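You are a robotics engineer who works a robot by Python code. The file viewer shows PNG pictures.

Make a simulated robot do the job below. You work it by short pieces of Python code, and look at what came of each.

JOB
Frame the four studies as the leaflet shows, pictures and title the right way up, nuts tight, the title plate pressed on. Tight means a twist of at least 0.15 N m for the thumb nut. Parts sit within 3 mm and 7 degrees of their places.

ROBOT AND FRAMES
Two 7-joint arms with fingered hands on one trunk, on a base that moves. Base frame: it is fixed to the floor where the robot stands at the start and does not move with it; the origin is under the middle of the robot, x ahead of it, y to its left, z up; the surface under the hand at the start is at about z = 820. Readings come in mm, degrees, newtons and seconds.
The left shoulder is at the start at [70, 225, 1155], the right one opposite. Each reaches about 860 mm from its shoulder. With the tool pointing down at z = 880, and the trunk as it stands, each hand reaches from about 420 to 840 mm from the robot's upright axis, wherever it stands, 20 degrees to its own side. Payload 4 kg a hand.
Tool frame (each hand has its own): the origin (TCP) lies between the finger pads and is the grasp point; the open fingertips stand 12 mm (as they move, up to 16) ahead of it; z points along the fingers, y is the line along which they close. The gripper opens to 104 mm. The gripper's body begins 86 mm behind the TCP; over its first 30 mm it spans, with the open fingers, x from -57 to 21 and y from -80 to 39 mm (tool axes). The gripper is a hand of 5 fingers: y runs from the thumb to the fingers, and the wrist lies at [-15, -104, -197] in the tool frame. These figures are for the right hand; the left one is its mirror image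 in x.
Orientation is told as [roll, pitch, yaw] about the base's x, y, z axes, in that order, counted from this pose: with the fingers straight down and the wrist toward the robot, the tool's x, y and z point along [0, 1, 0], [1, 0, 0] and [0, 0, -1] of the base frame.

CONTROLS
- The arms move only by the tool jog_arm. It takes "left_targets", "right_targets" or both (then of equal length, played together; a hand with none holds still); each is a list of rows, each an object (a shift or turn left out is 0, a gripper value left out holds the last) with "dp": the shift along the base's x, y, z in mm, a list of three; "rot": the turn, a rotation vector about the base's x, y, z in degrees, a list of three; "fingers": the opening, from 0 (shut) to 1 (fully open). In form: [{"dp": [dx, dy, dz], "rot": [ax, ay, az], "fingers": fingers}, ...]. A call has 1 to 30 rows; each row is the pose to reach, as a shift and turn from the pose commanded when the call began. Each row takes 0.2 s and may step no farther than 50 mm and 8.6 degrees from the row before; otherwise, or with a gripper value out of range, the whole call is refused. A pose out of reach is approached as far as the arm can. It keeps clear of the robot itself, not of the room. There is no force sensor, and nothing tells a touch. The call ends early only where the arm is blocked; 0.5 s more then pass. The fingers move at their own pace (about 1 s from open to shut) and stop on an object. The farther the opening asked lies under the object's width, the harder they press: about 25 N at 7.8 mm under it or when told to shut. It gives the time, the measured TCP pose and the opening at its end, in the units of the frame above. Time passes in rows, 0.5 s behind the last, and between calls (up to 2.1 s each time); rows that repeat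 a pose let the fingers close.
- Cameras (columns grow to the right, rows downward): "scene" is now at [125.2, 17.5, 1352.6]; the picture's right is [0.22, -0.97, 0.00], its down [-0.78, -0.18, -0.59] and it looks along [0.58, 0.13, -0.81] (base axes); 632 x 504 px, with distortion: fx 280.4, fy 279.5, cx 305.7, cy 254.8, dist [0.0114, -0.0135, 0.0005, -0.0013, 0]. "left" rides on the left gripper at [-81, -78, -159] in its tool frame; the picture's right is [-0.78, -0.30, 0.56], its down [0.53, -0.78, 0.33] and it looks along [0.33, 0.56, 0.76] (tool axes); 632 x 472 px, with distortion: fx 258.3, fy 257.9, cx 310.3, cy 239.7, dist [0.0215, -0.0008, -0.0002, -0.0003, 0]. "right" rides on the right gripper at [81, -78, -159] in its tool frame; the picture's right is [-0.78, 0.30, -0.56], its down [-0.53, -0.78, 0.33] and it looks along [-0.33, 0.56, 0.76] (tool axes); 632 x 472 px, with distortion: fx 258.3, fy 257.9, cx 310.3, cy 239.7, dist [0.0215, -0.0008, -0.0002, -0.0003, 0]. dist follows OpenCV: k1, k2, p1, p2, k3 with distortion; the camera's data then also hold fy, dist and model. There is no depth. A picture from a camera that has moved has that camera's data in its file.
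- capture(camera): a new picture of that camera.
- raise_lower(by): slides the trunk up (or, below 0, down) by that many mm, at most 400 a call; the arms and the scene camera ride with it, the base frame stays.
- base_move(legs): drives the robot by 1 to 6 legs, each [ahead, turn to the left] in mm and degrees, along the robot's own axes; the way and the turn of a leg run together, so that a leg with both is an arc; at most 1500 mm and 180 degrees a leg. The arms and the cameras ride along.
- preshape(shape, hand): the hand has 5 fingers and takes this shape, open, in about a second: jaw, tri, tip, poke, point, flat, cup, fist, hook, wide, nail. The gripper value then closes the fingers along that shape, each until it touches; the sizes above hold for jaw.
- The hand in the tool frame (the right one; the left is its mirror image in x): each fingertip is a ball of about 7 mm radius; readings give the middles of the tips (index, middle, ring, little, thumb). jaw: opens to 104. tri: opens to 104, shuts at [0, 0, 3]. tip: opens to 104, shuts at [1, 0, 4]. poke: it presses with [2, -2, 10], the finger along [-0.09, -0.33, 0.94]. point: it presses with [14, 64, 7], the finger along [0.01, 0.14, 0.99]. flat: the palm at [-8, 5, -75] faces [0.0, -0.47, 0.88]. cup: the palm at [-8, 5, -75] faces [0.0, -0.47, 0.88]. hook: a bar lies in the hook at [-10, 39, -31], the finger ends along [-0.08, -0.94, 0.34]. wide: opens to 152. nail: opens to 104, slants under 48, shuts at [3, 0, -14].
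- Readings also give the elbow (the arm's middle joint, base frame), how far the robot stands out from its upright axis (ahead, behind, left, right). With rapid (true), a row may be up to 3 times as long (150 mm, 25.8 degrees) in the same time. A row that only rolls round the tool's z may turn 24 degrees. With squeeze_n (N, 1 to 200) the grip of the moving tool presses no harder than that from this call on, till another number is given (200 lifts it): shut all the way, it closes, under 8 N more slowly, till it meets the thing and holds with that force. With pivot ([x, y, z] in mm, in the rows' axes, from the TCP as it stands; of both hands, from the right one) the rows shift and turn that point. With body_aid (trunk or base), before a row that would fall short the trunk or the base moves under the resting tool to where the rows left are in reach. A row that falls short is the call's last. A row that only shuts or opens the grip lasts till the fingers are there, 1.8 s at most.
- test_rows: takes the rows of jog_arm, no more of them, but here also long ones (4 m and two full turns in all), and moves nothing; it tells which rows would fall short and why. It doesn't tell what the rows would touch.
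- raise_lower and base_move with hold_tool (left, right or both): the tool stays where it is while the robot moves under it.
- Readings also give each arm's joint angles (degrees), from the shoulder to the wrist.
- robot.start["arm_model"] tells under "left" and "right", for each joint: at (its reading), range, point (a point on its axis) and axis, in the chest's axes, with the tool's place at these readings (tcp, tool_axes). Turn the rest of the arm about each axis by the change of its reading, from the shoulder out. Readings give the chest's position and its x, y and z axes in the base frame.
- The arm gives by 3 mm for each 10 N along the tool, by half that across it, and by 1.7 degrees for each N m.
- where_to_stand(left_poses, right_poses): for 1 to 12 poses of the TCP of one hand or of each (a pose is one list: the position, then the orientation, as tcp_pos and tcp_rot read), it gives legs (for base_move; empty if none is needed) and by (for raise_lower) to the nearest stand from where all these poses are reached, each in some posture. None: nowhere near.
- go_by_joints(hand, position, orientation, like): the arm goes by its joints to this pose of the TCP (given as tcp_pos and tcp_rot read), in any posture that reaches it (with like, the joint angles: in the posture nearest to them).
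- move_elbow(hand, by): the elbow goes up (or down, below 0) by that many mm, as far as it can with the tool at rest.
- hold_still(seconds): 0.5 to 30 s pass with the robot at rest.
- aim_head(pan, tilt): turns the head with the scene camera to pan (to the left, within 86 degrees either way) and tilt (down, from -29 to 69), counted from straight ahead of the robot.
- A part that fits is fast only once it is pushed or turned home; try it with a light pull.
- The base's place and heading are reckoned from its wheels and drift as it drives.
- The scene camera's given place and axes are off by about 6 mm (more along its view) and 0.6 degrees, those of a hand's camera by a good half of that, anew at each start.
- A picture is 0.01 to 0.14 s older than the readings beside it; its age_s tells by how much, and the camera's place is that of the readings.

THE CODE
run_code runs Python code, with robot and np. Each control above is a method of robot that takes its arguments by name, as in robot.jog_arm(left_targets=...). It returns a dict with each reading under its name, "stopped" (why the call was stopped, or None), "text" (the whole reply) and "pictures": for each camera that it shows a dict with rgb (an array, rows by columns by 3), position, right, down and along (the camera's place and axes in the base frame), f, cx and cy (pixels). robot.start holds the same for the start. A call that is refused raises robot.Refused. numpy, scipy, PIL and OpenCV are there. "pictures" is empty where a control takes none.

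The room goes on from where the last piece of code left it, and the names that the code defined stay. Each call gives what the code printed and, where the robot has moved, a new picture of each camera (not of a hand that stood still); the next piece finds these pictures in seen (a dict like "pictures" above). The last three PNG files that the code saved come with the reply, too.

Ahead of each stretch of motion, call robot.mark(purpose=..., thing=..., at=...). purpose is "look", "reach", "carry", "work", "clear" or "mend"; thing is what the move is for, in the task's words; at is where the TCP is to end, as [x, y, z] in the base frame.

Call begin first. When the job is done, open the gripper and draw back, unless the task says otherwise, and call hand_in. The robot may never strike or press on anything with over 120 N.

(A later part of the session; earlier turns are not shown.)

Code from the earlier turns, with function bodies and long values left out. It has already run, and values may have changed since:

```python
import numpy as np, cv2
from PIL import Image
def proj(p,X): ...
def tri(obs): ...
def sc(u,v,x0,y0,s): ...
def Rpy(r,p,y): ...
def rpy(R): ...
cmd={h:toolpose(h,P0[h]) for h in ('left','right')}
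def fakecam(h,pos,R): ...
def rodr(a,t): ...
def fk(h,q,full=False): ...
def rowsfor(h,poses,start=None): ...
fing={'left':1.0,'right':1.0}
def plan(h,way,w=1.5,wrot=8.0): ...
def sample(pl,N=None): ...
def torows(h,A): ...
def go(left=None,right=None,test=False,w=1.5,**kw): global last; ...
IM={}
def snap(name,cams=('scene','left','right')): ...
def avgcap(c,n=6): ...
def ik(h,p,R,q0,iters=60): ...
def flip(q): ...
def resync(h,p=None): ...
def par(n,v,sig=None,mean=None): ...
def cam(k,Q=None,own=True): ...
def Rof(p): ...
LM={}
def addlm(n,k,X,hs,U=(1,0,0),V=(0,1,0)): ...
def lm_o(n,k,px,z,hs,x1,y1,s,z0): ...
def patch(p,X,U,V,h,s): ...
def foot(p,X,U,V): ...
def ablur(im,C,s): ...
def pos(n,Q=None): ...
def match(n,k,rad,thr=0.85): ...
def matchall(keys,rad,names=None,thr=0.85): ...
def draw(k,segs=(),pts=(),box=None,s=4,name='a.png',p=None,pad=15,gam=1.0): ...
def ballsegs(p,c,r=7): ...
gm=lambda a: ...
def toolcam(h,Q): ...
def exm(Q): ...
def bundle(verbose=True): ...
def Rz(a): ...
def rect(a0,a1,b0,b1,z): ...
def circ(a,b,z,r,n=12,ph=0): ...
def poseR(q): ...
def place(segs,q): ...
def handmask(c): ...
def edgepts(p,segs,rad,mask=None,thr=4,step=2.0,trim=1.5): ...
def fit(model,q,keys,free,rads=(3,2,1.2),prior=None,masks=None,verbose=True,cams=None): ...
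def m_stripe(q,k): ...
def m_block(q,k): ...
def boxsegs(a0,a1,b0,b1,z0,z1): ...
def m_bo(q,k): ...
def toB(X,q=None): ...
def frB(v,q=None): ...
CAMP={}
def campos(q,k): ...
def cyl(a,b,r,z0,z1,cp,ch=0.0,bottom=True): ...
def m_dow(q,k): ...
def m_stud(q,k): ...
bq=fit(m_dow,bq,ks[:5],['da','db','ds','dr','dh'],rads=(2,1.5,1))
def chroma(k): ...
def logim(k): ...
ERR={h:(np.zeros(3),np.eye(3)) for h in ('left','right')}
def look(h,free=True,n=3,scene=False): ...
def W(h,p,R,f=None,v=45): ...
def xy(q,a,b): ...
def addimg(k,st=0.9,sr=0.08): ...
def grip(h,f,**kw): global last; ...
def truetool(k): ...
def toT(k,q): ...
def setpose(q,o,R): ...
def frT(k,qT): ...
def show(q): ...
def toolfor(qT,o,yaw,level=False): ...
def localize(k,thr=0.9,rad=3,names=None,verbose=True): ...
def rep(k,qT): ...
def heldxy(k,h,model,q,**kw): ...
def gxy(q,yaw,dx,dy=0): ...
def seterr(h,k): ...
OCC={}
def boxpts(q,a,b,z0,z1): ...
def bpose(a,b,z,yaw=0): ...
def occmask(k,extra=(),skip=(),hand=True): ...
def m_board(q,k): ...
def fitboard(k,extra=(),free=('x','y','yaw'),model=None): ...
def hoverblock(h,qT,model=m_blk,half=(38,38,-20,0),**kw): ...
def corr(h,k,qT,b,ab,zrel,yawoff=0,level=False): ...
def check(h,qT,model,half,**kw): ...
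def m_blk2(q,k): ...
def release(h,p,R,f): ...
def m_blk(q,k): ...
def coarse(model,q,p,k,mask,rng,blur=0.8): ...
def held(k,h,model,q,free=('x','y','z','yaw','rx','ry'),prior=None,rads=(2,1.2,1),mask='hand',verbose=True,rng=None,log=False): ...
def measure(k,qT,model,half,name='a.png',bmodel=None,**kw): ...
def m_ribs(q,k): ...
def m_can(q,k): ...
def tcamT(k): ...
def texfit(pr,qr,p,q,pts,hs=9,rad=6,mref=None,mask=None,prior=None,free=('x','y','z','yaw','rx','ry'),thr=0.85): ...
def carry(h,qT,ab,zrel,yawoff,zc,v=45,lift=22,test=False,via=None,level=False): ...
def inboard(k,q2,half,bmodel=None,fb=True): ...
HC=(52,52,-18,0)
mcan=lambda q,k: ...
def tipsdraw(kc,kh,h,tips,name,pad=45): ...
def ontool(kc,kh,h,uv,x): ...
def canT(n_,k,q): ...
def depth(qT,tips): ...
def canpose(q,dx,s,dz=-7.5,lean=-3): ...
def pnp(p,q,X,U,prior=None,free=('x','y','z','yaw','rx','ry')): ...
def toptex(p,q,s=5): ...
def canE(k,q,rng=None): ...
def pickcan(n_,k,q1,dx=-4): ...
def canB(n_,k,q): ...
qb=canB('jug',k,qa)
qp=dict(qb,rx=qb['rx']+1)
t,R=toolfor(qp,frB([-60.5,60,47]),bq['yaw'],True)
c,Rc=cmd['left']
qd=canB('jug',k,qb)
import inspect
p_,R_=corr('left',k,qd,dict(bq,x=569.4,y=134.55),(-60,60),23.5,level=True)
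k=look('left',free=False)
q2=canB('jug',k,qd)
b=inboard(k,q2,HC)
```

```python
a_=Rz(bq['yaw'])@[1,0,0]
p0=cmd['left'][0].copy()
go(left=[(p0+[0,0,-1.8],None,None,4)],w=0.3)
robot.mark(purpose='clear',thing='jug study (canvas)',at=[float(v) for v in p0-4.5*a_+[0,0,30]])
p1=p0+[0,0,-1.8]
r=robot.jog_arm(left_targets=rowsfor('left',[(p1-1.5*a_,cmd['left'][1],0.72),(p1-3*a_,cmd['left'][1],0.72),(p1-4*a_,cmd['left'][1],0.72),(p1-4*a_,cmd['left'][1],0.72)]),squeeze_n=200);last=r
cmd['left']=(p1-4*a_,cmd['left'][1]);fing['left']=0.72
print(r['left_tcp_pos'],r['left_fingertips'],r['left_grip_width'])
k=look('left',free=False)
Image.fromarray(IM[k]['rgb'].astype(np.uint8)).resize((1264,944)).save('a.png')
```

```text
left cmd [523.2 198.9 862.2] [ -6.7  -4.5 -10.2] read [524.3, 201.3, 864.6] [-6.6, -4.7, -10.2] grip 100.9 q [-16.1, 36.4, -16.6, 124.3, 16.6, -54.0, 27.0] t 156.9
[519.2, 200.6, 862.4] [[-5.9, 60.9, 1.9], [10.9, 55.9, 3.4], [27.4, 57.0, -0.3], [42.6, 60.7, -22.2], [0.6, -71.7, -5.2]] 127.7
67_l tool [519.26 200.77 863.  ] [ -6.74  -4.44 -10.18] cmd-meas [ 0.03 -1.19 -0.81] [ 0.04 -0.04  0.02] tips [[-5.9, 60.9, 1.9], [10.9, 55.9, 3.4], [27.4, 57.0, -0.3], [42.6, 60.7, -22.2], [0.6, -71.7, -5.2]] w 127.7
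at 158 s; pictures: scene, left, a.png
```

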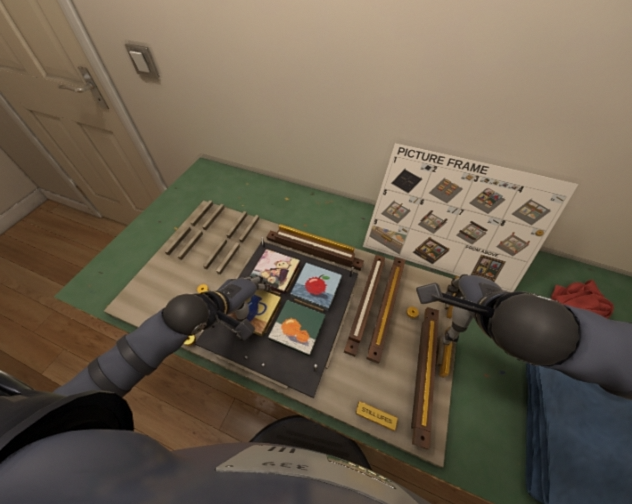

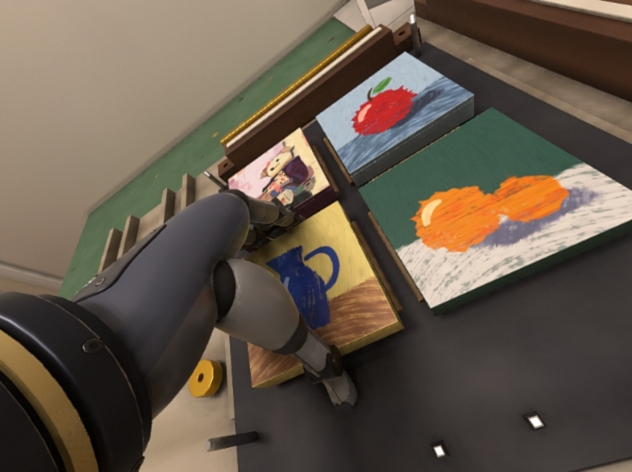

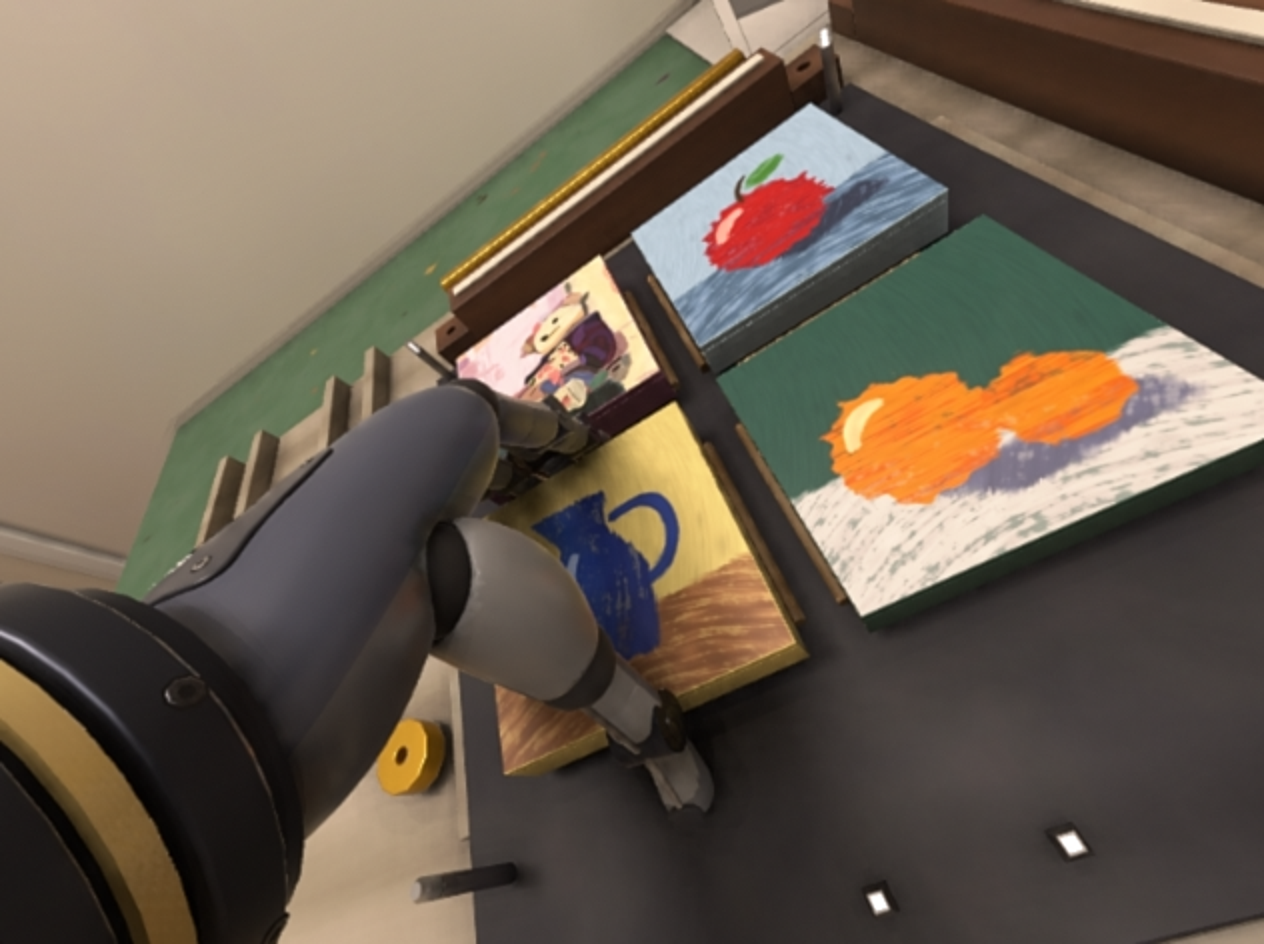

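```python
p1=cmd['left'][0].copy()
go(left=[(p1+[0,0,14],None,None,5),(p1+[0,0,30],None,None,12),(p1+[15,-15,85],Rpy(0,0,-10),None,30)],w=0.8)
k=look('left',scene=True);localize(k)
Image.fromarray(IM[k]['rgb'].astype(np.uint8)).resize((1264,944)).save('a.png')
print(OCC.keys()); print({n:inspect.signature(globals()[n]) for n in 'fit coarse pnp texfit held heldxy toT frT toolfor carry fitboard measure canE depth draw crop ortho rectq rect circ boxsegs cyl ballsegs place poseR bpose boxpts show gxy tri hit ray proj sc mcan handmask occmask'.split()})
```

```text
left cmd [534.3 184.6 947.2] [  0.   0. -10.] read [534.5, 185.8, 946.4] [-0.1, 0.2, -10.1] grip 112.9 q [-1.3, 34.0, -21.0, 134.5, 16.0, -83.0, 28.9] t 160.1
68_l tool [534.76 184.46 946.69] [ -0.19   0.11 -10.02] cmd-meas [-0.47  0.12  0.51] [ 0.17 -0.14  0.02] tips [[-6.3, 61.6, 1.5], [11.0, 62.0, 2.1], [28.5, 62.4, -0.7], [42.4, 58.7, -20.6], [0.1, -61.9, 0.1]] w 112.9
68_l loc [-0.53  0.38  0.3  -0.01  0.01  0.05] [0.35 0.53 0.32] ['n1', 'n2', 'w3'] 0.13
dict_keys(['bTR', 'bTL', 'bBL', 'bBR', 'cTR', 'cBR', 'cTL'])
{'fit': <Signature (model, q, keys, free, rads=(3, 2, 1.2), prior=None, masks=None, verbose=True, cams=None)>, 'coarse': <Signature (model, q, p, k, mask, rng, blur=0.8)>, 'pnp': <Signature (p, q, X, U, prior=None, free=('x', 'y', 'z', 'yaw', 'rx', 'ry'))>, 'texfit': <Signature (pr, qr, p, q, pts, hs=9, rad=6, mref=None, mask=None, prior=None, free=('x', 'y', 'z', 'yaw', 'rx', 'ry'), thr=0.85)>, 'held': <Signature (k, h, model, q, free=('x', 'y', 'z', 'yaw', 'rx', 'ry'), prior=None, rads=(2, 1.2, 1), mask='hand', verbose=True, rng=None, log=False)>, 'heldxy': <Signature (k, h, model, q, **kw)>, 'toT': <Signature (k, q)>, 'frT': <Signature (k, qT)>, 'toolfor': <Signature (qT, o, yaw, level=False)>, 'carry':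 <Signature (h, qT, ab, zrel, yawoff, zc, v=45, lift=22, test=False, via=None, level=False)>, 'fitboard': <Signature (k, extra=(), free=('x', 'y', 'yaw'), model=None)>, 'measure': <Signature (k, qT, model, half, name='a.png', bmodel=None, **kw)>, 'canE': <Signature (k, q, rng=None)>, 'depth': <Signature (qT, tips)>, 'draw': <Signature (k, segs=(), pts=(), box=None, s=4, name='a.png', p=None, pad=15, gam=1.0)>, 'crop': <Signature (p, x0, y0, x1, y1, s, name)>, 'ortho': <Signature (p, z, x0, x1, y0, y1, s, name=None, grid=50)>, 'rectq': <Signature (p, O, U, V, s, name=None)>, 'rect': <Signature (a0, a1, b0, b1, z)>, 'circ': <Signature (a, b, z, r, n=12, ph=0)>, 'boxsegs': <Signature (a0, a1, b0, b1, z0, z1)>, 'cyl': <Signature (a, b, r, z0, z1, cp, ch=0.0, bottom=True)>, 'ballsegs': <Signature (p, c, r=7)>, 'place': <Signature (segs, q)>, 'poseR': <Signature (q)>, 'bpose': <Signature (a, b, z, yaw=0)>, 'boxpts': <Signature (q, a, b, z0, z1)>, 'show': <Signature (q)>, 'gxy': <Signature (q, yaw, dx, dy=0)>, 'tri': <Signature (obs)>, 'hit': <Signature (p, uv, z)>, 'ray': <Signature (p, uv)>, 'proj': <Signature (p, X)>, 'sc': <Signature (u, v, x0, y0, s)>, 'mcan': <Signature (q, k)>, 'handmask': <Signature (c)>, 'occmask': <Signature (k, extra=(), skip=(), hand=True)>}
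at 160 s; pictures: scene, left, a.png
```

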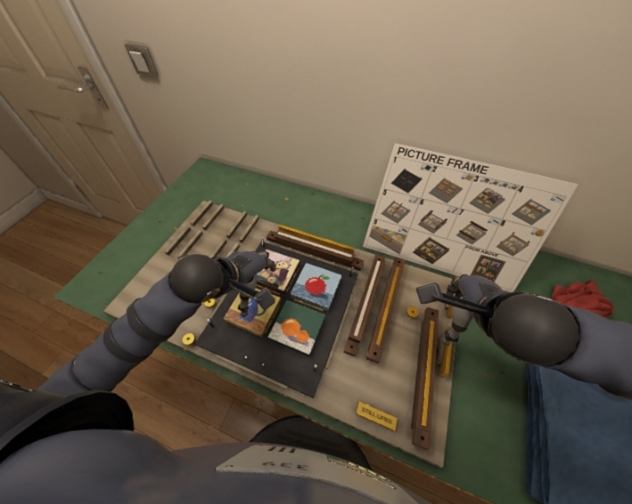

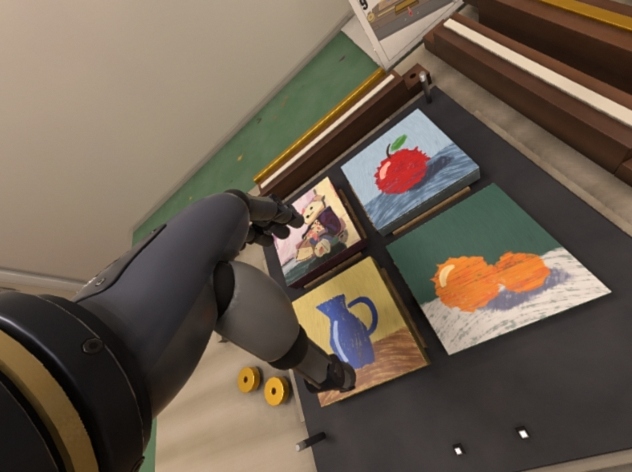

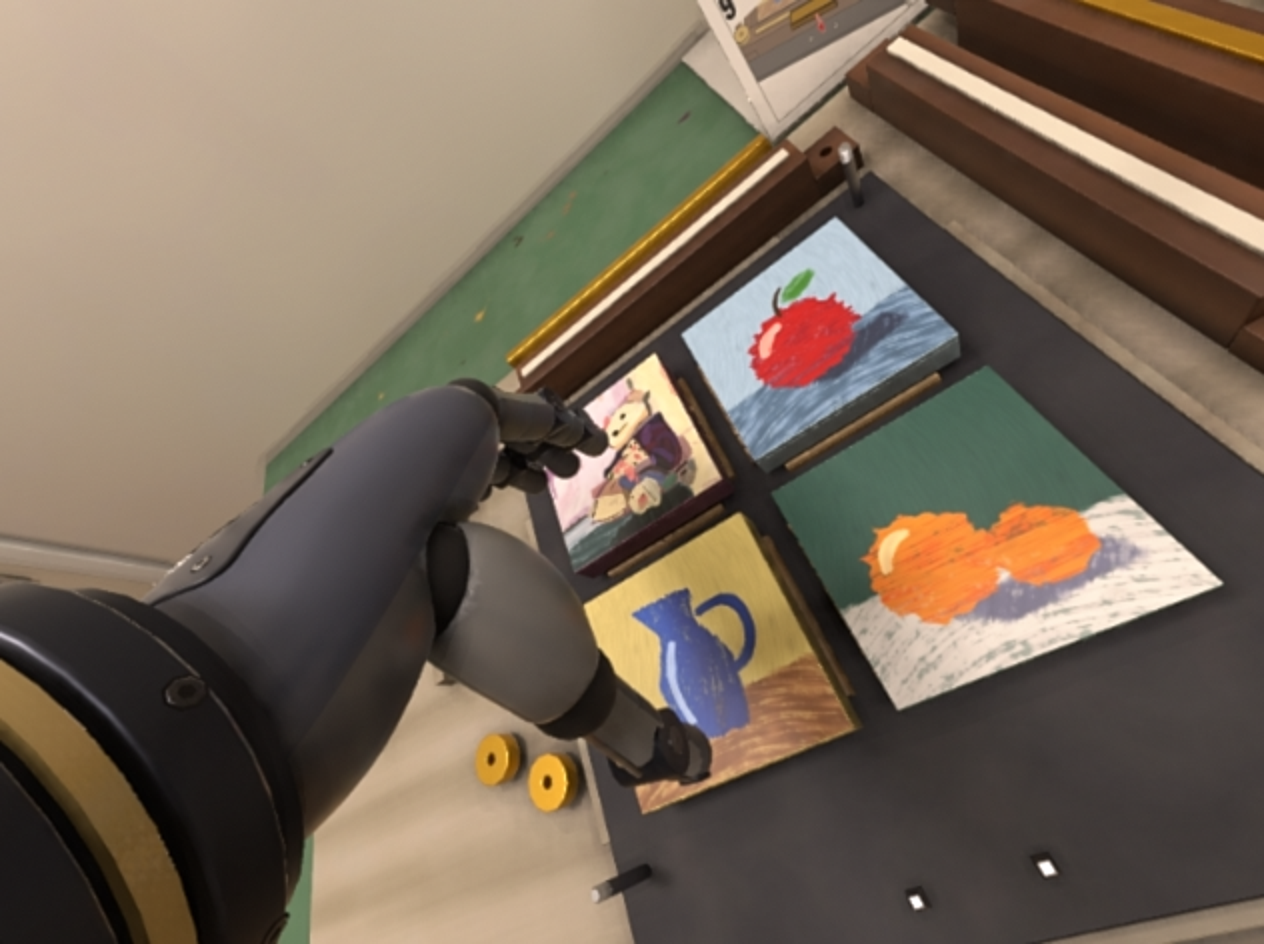

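```python
print(OCC['cTR'][:2] if not isinstance(OCC['cTR'],dict) else OCC['cTR'], HC)
print(mcan(dict(x=0,y=0,z=0,yaw=0,w=51.1,w2=51.1,rx=0,ry=0),'68_l')[:5])
print(bpose(60,60,23.3))
CQ={}
for n_,ab in dict(cTL=(60,60),cTR=(60,-60),cBR=(-60,-60),cBL=(-60,60)).items():
    CQ[n_]=dict(bpose(*ab,23.3),w=51.1,w2=51.1,rx=0,ry=0)
    OCC[n_]=boxpts(CQ[n_],*HC)
segs=[]
for n_,q in CQ.items(): segs+=list(place(rect(-51.1,51.1,-51.1,51.1,0),q))
draw('68_l',segs,name='a.png',s=3)
draw('68_s',segs,name='b.png',s=7)
```

```text
[[678.7330888  107.41799375 853.3       ]
 [678.7330888  107.41799375 871.3       ]] (52, 52, -18, 0)
[(array([-51.1, -51.1,   0. ]), array([ 51.1, -51.1,   0. ])), (array([ 51.1, -51.1,   0. ]), array([51.1, 51.1,  0. ])), (array([51.1, 51.1,  0. ]), array([-51.1,  51.1,   0. ])), (array([-51.1,  51.1,   0. ]), array([-51.1, -51.1,   0. ]))]
{'x': np.float64(639.2648571636548), 'y': np.float64(183.38021259170762), 'z': np.float64(870.5999999999999), 'yaw': -9.95, 'rx': 0, 'ry': 0}
a.png box [253, 93, 624, 419] scale 2
b.png box [208, 234, 356, 368] scale 7
at 160 s; pictures: a.png, b.png
```

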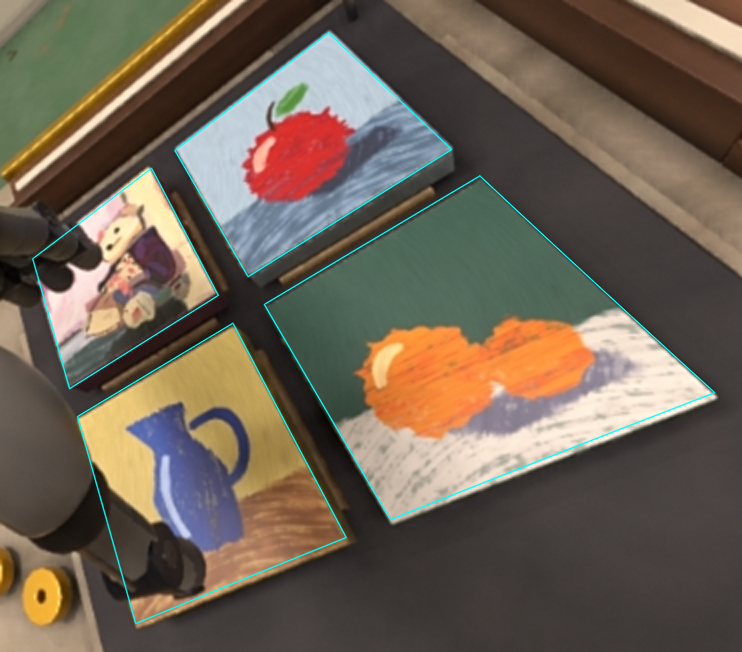

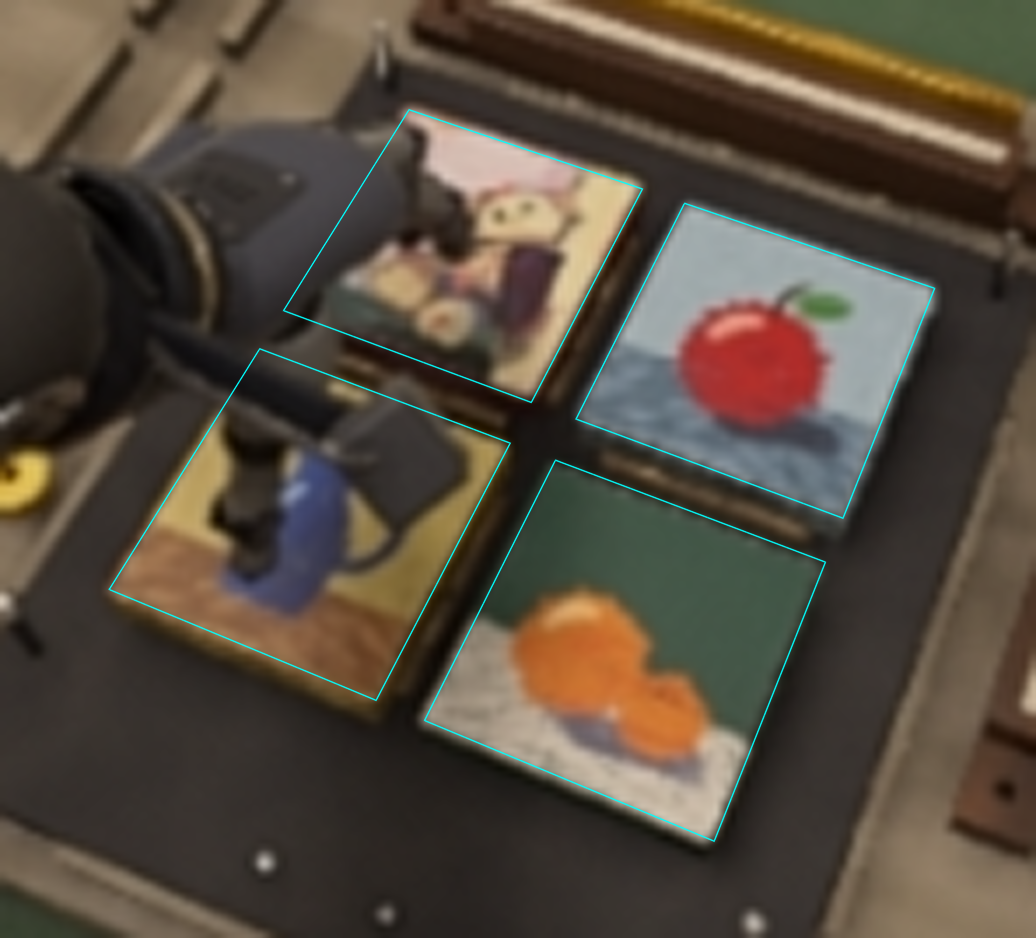

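```python
for n_,q in CQ.items():
    ms={kk:occmask(kk,skip=(n_,'b'+n_[1:]),hand=(kk[-1]!='s')) for kk in ['68_l','68_s']}
    keys=['68_l','68_s'] if n_ in('cTR','cBR') else ['68_l']
    qq=fit(lambda q,k:place(rect(-51.1,51.1,-51.1,51.1,0),q),q,keys,('x','y','z','yaw','rx','ry'),rads=(2,1.5,1),masks=ms,prior={'z':(q['z'],2),'rx':(0,2),'ry':(0,2)})
    print(n_,toB([qq[a] for a in 'xyz']).round(2))
qb=dict(x=768,y=105,z=875,yaw=-10,rx=0,ry=0)
ims=[]
for kk in ['0_r','1_r','3_r','4_r','6_r','7_r','8_r','12_r','3_l','17_l','21_l','23_l','25_l','42_l','43_l','44_l','47_l','51_l','52_l','53_l','57_l','68_l','68_s']:
    p=cam(kk);u=proj(p,np.array([[788,220,875],[748,-10,875]]));print(kk,p['position'].round(0),u.round(0).tolist())
```

```text
{'x': (639.26, 0.0), 'y': (183.38, 0.0), 'z': (870.6, 2.0), 'yaw': (-9.95, 0.0), 'rx': (0.0, 2.0), 'ry': (0.0, 2.0)} {'68_l': (0, None)}
cTL [60.  60.  23.3]
{'x': (618.53, 0.0), 'y': (65.19, 0.0), 'z': (870.6, 2.0), 'yaw': (-9.95, 0.0), 'rx': (0.0, 2.0), 'ry': (0.0, 2.0)} {'68_l': (0, None), '68_s': (0, None)}
cTR [ 60.  -60.   23.3]
{'x': (500.34, 0.0), 'y': (85.92, 0.0), 'z': (870.6, 2.0), 'yaw': (-9.95, 0.0), 'rx': (0.0, 2.0), 'ry': (0.0, 2.0)} {'68_l': (0, None), '68_s': (0, None)}
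cBR [-60.  -60.   23.3]
{'x': (521.07, 0.0), 'y': (204.11, 0.0), 'z': (870.6, 2.0), 'yaw': (-9.95, 0.0), 'rx': (0.0, 2.0), 'ry': (0.0, 2.0)} {'68_l': (0, None)}
cBL [-60.   60.   23.3]
0_r [ 406.   86. 1310.] [[187.0, 123.0], [277.0, 208.0]]
1_r [ 551. -249. 1108.] [[-10000.0, -10000.0], [-92.0, 54.0]]
3_r [ 549. -251. 1108.] [[-10000.0, -10000.0], [-98.0, 51.0]]
4_r [ 590.  -84. 1139.] [[-10000.0, -10000.0], [78.0, 154.0]]
6_r [ 636.  -93. 1050.] [[-10000.0, -10000.0], [-8.0, 115.0]]
7_r [ 635.  -92. 1016.] [[-10000.0, -10000.0], [-40.0, 56.0]]
8_r [ 555.  160. 1038.] [[186.0, 33.0], [380.0, 204.0]]
12_r [ 458. -107. 1184.] [[-110.0, -95.0], [148.0, 95.0]]
3_l [ 484.  348. 1232.] [[444.0, 119.0], [665.0, -8.0]]
17_l [ 366.  318. 1036.] [[294.0, 24.0], [464.0, -167.0]]
21_l [ 374.  438. 1037.] [[324.0, -24.0], [489.0, -231.0]]
23_l [ 433.  177. 1037.] [[88.0, 744.0], [126.0, 361.0]]
25_l [ 597.  444. 1053.] [[199.0, 269.0], [189.0, 154.0]]
42_l [ 518.   -2. 1042.] [[175.0, 266.0], [316.0, 153.0]]
43_l [ 517.   -2. 1017.] [[157.0, 259.0], [301.0, 136.0]]
44_l [ 580.  211. 1030.] [[372.0, 114.0], [-10000.0, -10000.0]]
47_l [ 561.  215. 1009.] [[360.0, 80.0], [-10000.0, -10000.0]]
51_l [ 396.   34. 1046.] [[169.0, 214.0], [285.0, 118.0]]
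52_l [ 397.   45. 1025.] [[149.0, 202.0], [278.0, 105.0]]
53_l [ 683.  264. 1040.] [[428.0, 185.0], [-10000.0, -10000.0]]
57_l [ 546.  127. 1049.] [[237.0, 216.0], [433.0, 91.0]]
68_l [ 443.  119. 1105.] [[250.0, 183.0], [379.0, 71.0]]
68_s [ 257.   12. 1501.] [[276.0, 225.0], [351.0, 249.0]]
at 160 s; pictures: none, as the robot has not moved
```

```python
for n_,q in CQ.items():
    ms={kk:occmask(kk,skip=(n_,'b'+n_[1:]),hand=(kk[-1]!='s')) for kk in ['68_l','68_s']}
    keys=['68_l','68_s'] if n_ in('cTR','cBR') else ['68_l']
    qq=fit(mcan,q,keys,('x','y','z','yaw','rx','ry'),rads=(2,1.5,1),masks=ms,prior={'z':(q['z'],2),'rx':(0,2),'ry':(0,2)})
    print(n_,toB([qq[a] for a in 'xyz']).round(2))
def cr(kk,X,pad=15,s=5):
    p=cam(kk);u=proj(p,np.array(X,float));u=u[(u>-5000).all(1)]
    H,Wd=p['rgb'].shape[:2]
    x0,y0=np.maximum(u.min(0)-pad,0).astype(int);x1=int(min(u[:,0].max()+pad,Wd));y1=int(min(u[:,1].max()+pad,H))
    im=Image.fromarray(np.clip(p['rgb'][y0:y1,x0:x1],0,255).astype(np.uint8)).resize(((x1-x0)*s,(y1-y0)*s),Image.BICUBIC)
    print(kk,'box',x0,y0,x1,y1,'s',s);return im
X=[[795,240,880],[745,-40,880],[760,240,839],[720,-40,839]]
cr('8_r',X,s=4).save('a.png');cr('25_l',X,s=6).save('b.png');cr('43_l',X,s=5).save('c.png')
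```

```text
{'x': (639.77, 0.44), 'y': (183.61, 0.12), 'z': (871.9, 0.53), 'yaw': (-9.61, 0.15), 'rx': (-0.26, 0.32), 'ry': (-0.32, 0.24)} {'68_l': (103, 0.06)}
cTL [60.46 60.32 24.6 ]
{'x': (618.07, 0.16), 'y': (64.65, 0.09), 'z': (872.03, 0.23), 'yaw': (-10.13, 0.09), 'rx': (0.09, 0.19), 'ry': (-0.21, 0.11)} {'68_l': (152, 0.05), '68_s': (52, 0.13)}
cTR [ 59.63 -60.6   24.73]
{'x': (499.88, 0.08), 'y': (86.5, 0.07), 'z': (870.09, 0.18), 'yaw': (-10.26, 0.07), 'rx': (-0.76, 0.28), 'ry': (1.26, 0.19)} {'68_l': (140, 0.15), '68_s': (41, 0.4)}
cBR [-60.55 -59.51  22.79]
{'x': (520.59, 0.1), 'y': (204.61, 0.13), 'z': (869.65, 0.35), 'yaw': (-9.78, 0.1), 'rx': (0.51, 0.34), 'ry': (0.65, 0.34)} {'68_l': (111, 0.09)}
cBL [-60.56  60.4   22.35]
8_r box 124 0 416 260 s 4
25_l box 169 128 256 299 s 6
43_l box 127 94 370 307 s 5
at 160 s; pictures: a.png, b.png, c.png
```

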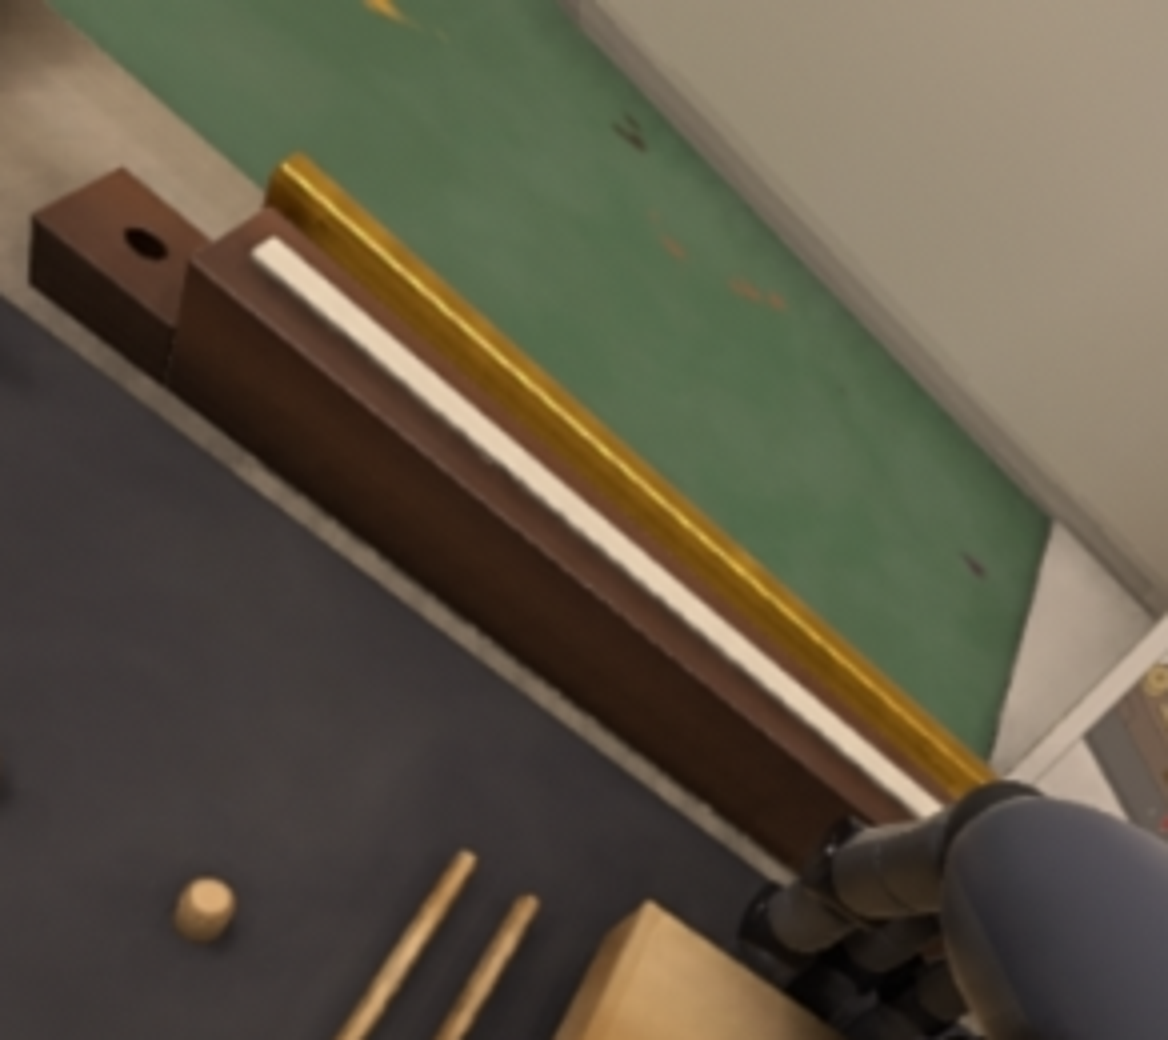

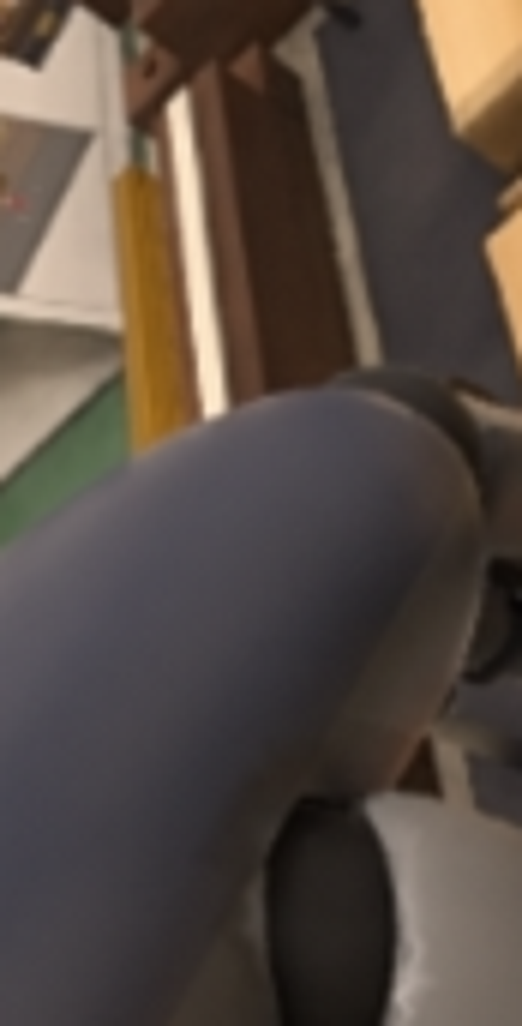

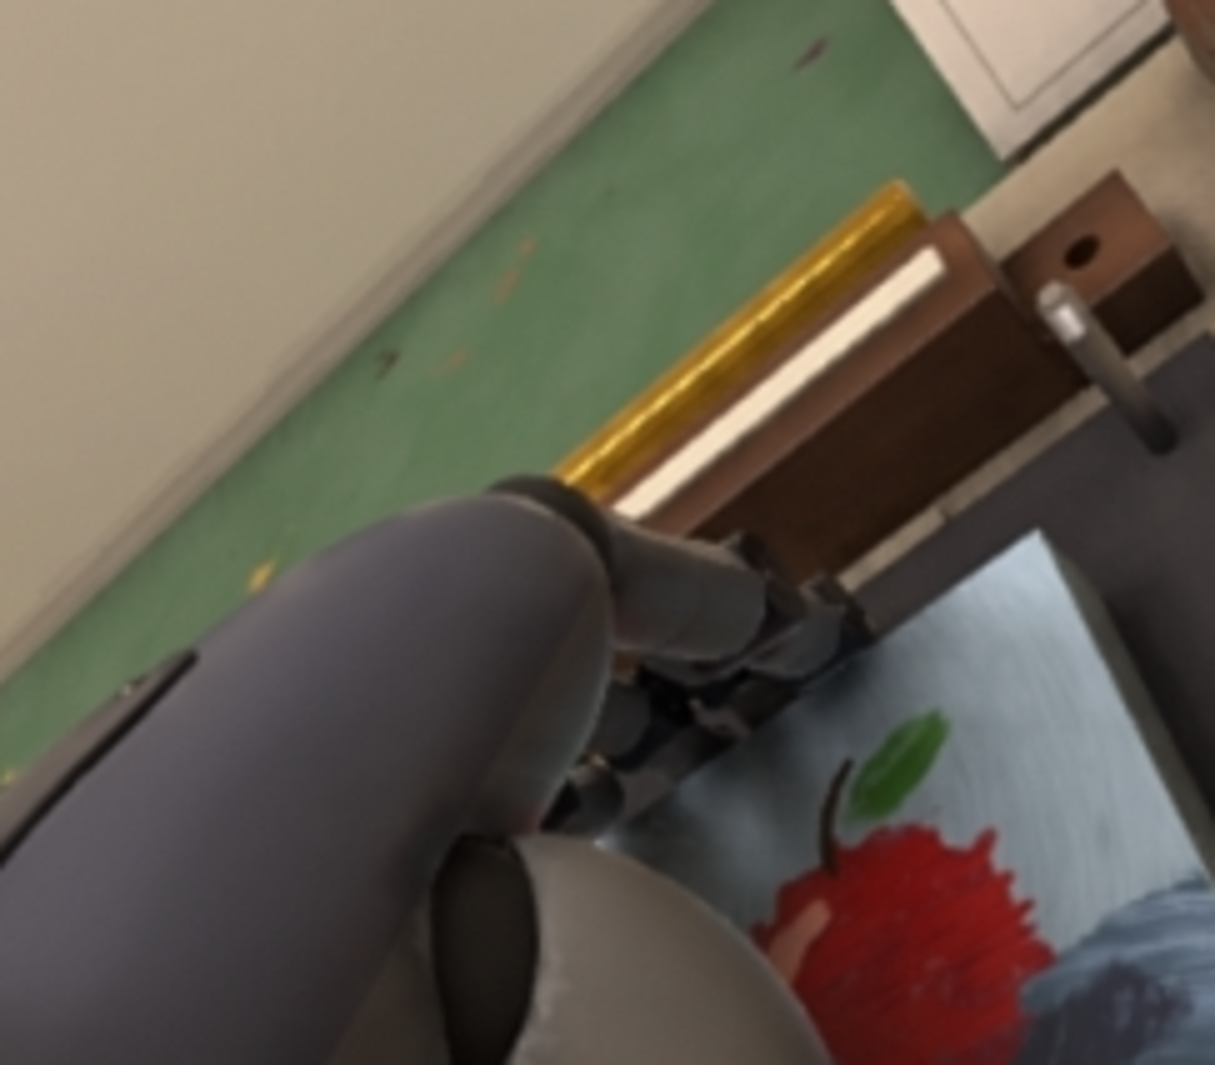

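```python
cr('53_l',[[795,240,880],[760,60,880],[760,240,839],[740,60,839]],s=4).save('a.png')
Xs=[[720,-300,880],[720,-250,880],[450,-220,880],[450,-280,839],[720,-300,839]]
cr('3_r',Xs,s=3).save('b.png')
kr=look('right',free=True);localize(kr)
Image.fromarray(IM[kr]['rgb'].astype(np.uint8)).resize((1264,944),Image.BICUBIC).save('c.png')
```

```text
53_l box 381 0 632 263 s 4
3_r box 177 229 251 300 s 3
69_r tool [ 521.92 -199.86 1020.2 ] [ -0.07   0.23 -10.08] cmd-meas [-1.92 -0.14 -0.2 ] [ 0.03 -0.23  0.08] tips [[6.3, 46.9, 4.1], [-11.7, 48.1, 3.7], [-26.2, 47.4, -0.1], [-41.8, 47.3, -13.8], [-0.3, -49.1, 4.1]] w 80.1
69_r loc [-0.7  -1.27 -0.62  0.03  0.03  0.07] [0.3  0.3  0.36] ['n4', 'h2', 'h4', 'w2', 'w3', 'w4', 'h5', 'h6', 'w5', 'w6', 'lf0', 'lf1', 'lf2', 'lf3', 'lf4', 'lf5', 'lf6', 'lf9'] 0.08
at 160 s; pictures: a.png, b.png, c.png
```

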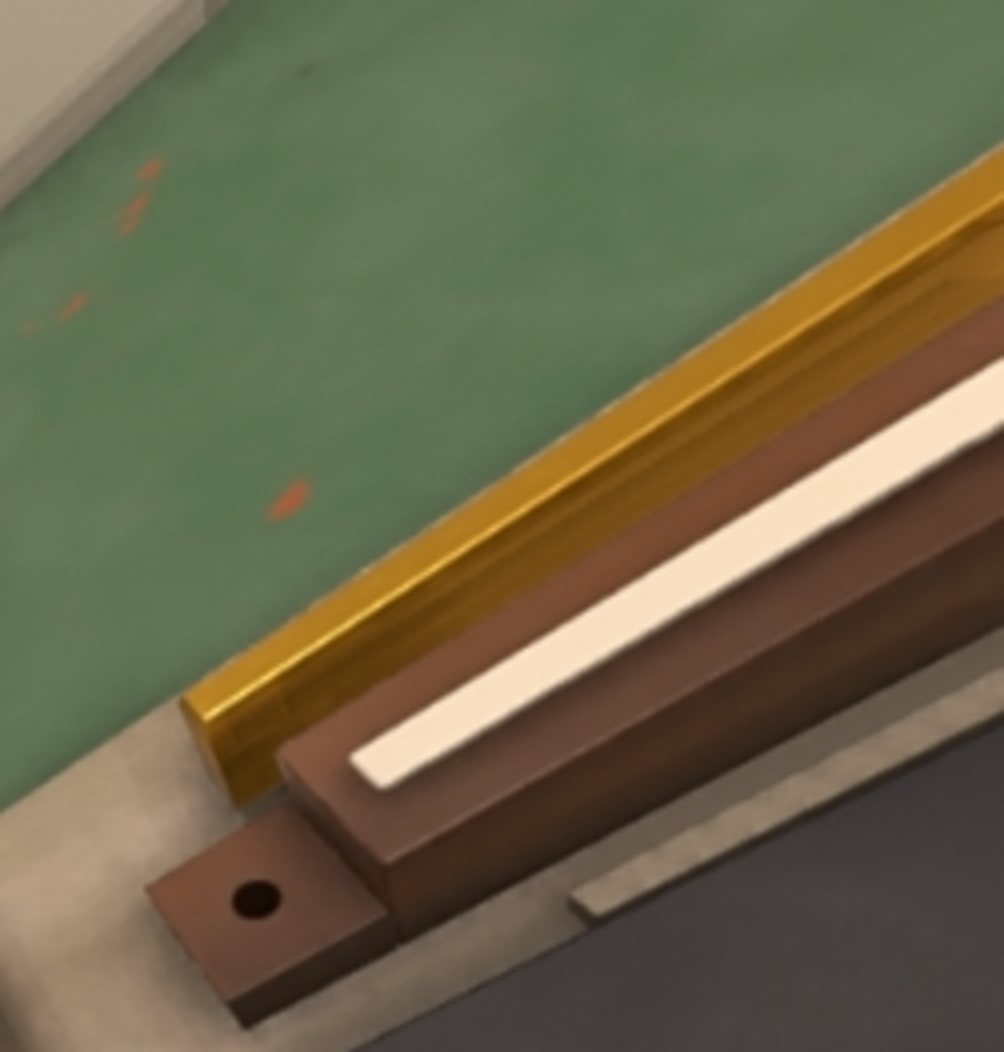

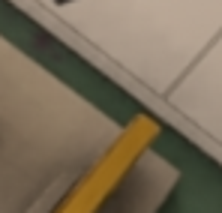

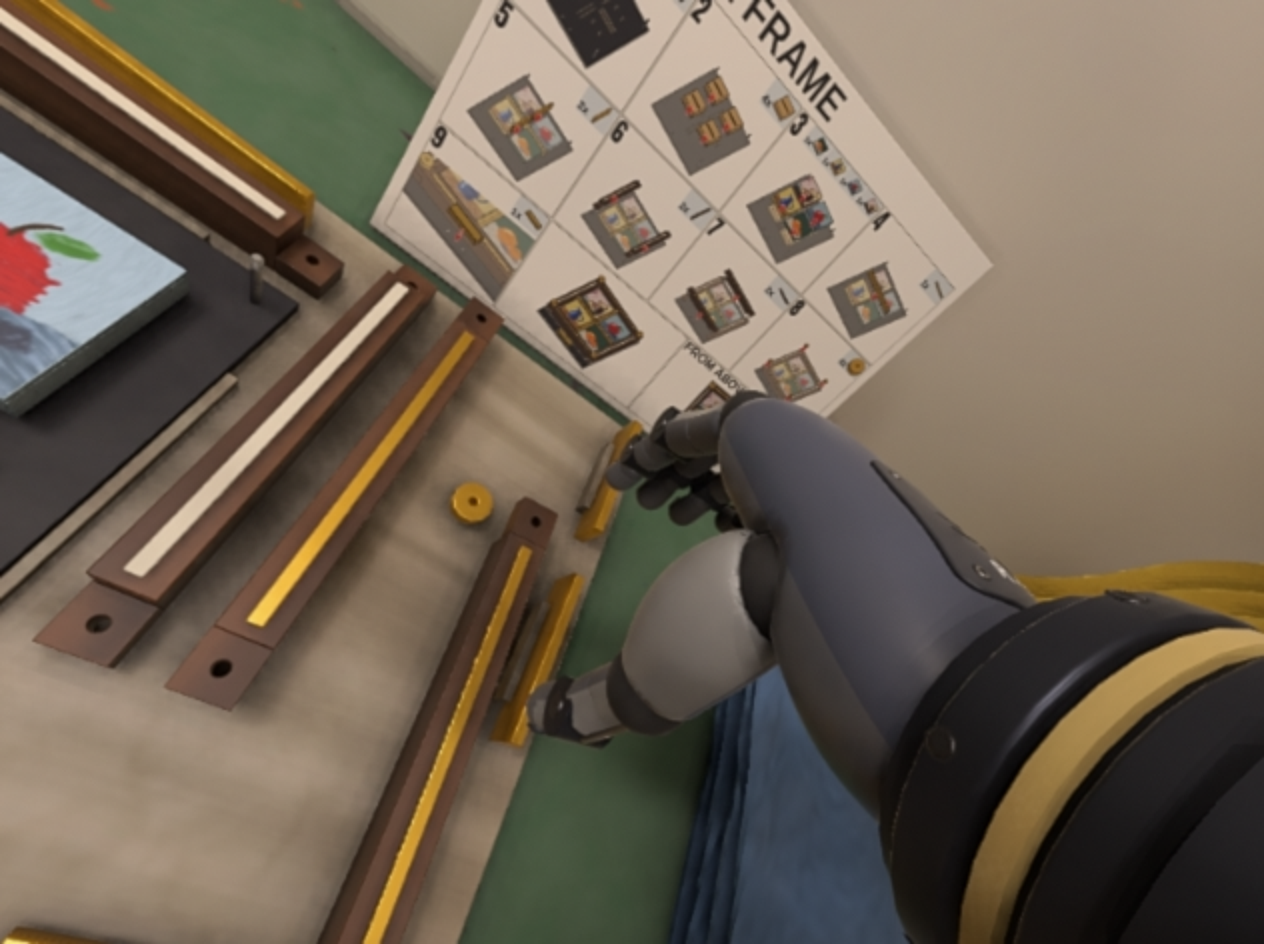

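```python
A=tri([(cam('53_l'),sc(196,711,381,0,4)),(cam('8_r'),sc(287,163,124,0,4))]);print(A)
B_=tri([(cam('43_l'),sc(900,186,127,94,5)),(cam('69_r'),sc(309,196,0,0,2))]);print(B_)
import inspect
print(boxsegs(0,1,0,1,0,1))
```

```text
(array([794.75021349, 214.18492854, 870.07595402]), [0.18, 0.15])
(array([750.88264696, -17.21689621, 873.20633594]), [0.06, 0.06])
[(array([0., 0., 1.]), array([1., 0., 1.])), (array([1., 0., 1.]), array([1., 1., 1.])), (array([1., 1., 1.]), array([0., 1., 1.])), (array([0., 1., 1.]), array([0., 0., 1.])), (array([0., 0., 0.]), array([1., 0., 0.])), (array([1., 0., 0.]), array([1., 1., 0.])), (array([1., 1., 0.]), array([0., 1., 0.])), (array([0., 1., 0.]), array([0., 0., 0.])), (array([0., 0., 1.]), array([0., 0., 0.])), (array([1., 0., 1.]), array([1., 0., 0.])), (array([1., 1., 1.]), array([1., 1., 0.])), (array([0., 1., 1.]), array([0., 1., 0.]))]
at 160 s; pictures: none, as the robot has not moved
```

```python
def visbox(q,k,a0,a1,b0,b1,z0,z1,cp=None,bottom=True):
    # visible edges of a box in its local frame
    if cp is None: cp=CAMP[k] if k.endswith('T') else cam(k)['position']
    c=poseR(q).T@(cp-np.array([q['x'],q['y'],q['z']]))
    lo=[a0,b0,z0];hi=[a1,b1,z1]
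    vis={(i,s):(c[i]>hi[i] if s else c[i]<lo[i]) for i in range(3) for s in (0,1)}
    out=[]
    for ax in range(3):
        o=[i for i in range(3) if i!=ax]
        for s0 in (0,1):
            for s1 in (0,1):
                if vis[(o[0],s0)] or vis[(o[1],s1)]:
                    if not bottom and o[1]==2 and s1==0: continue
                    P=np.zeros(3);P[o[0]]=(lo,hi)[s0][o[0]];P[o[1]]=(lo,hi)[s1][o[1]]
                    A=P.copy();B=P.copy();A[ax]=lo[ax];B[ax]=hi[ax];out.append((A,B))
    return out
qr1=dict(x=743.5,y=99.5,z=871,yaw=-10.15+90,rx=0,ry=0,L=118,w=14,LL=147,hl=16,H=32,sw=4,sL=112,sh=1.5,hs=133,hr=4)
def mrailW(q,k):
    s=rect(-q['L'],q['L'],-q['w'],q['w'],0)+rect(-q['sL'],q['sL'],-q['sw'],q['sw'],q['sh'])
    for g in (-1,1):
        s+=circ(g*q['hs'],0,-q['hl'],q['hr'])
        a0,a1=sorted([g*q['L'],g*q['LL']]);s+=rect(a0,a1,-q['w'],q['w'],-q['hl'])
    return s
qlb=dict(x=772.8,y=98.5,z=871.5,yaw=79.3,rx=0,ry=0,L=117.8,w=4)
def mbar(q,k): return rect(-q['L'],q['L'],-q['w'],q['w'],0)
for kk,nm,bx in [('53_l','a.png',(381,60,600,263)),('8_r','b.png',(124,20,300,160)),('69_r','c.png',(0,0,190,160))]:
    draw(kk,list(place(mrailW(qr1,kk),qr1))+list(place(mbar(qlb,kk),qlb)),box=bx,s=6,name=nm)
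```

```text
a.png box (381, 60, 600, 263) scale 6
b.png box (124, 20, 300, 160) scale 6
c.png box (0, 0, 190, 160) scale 6
at 160 s; pictures: a.png, b.png, c.png
```

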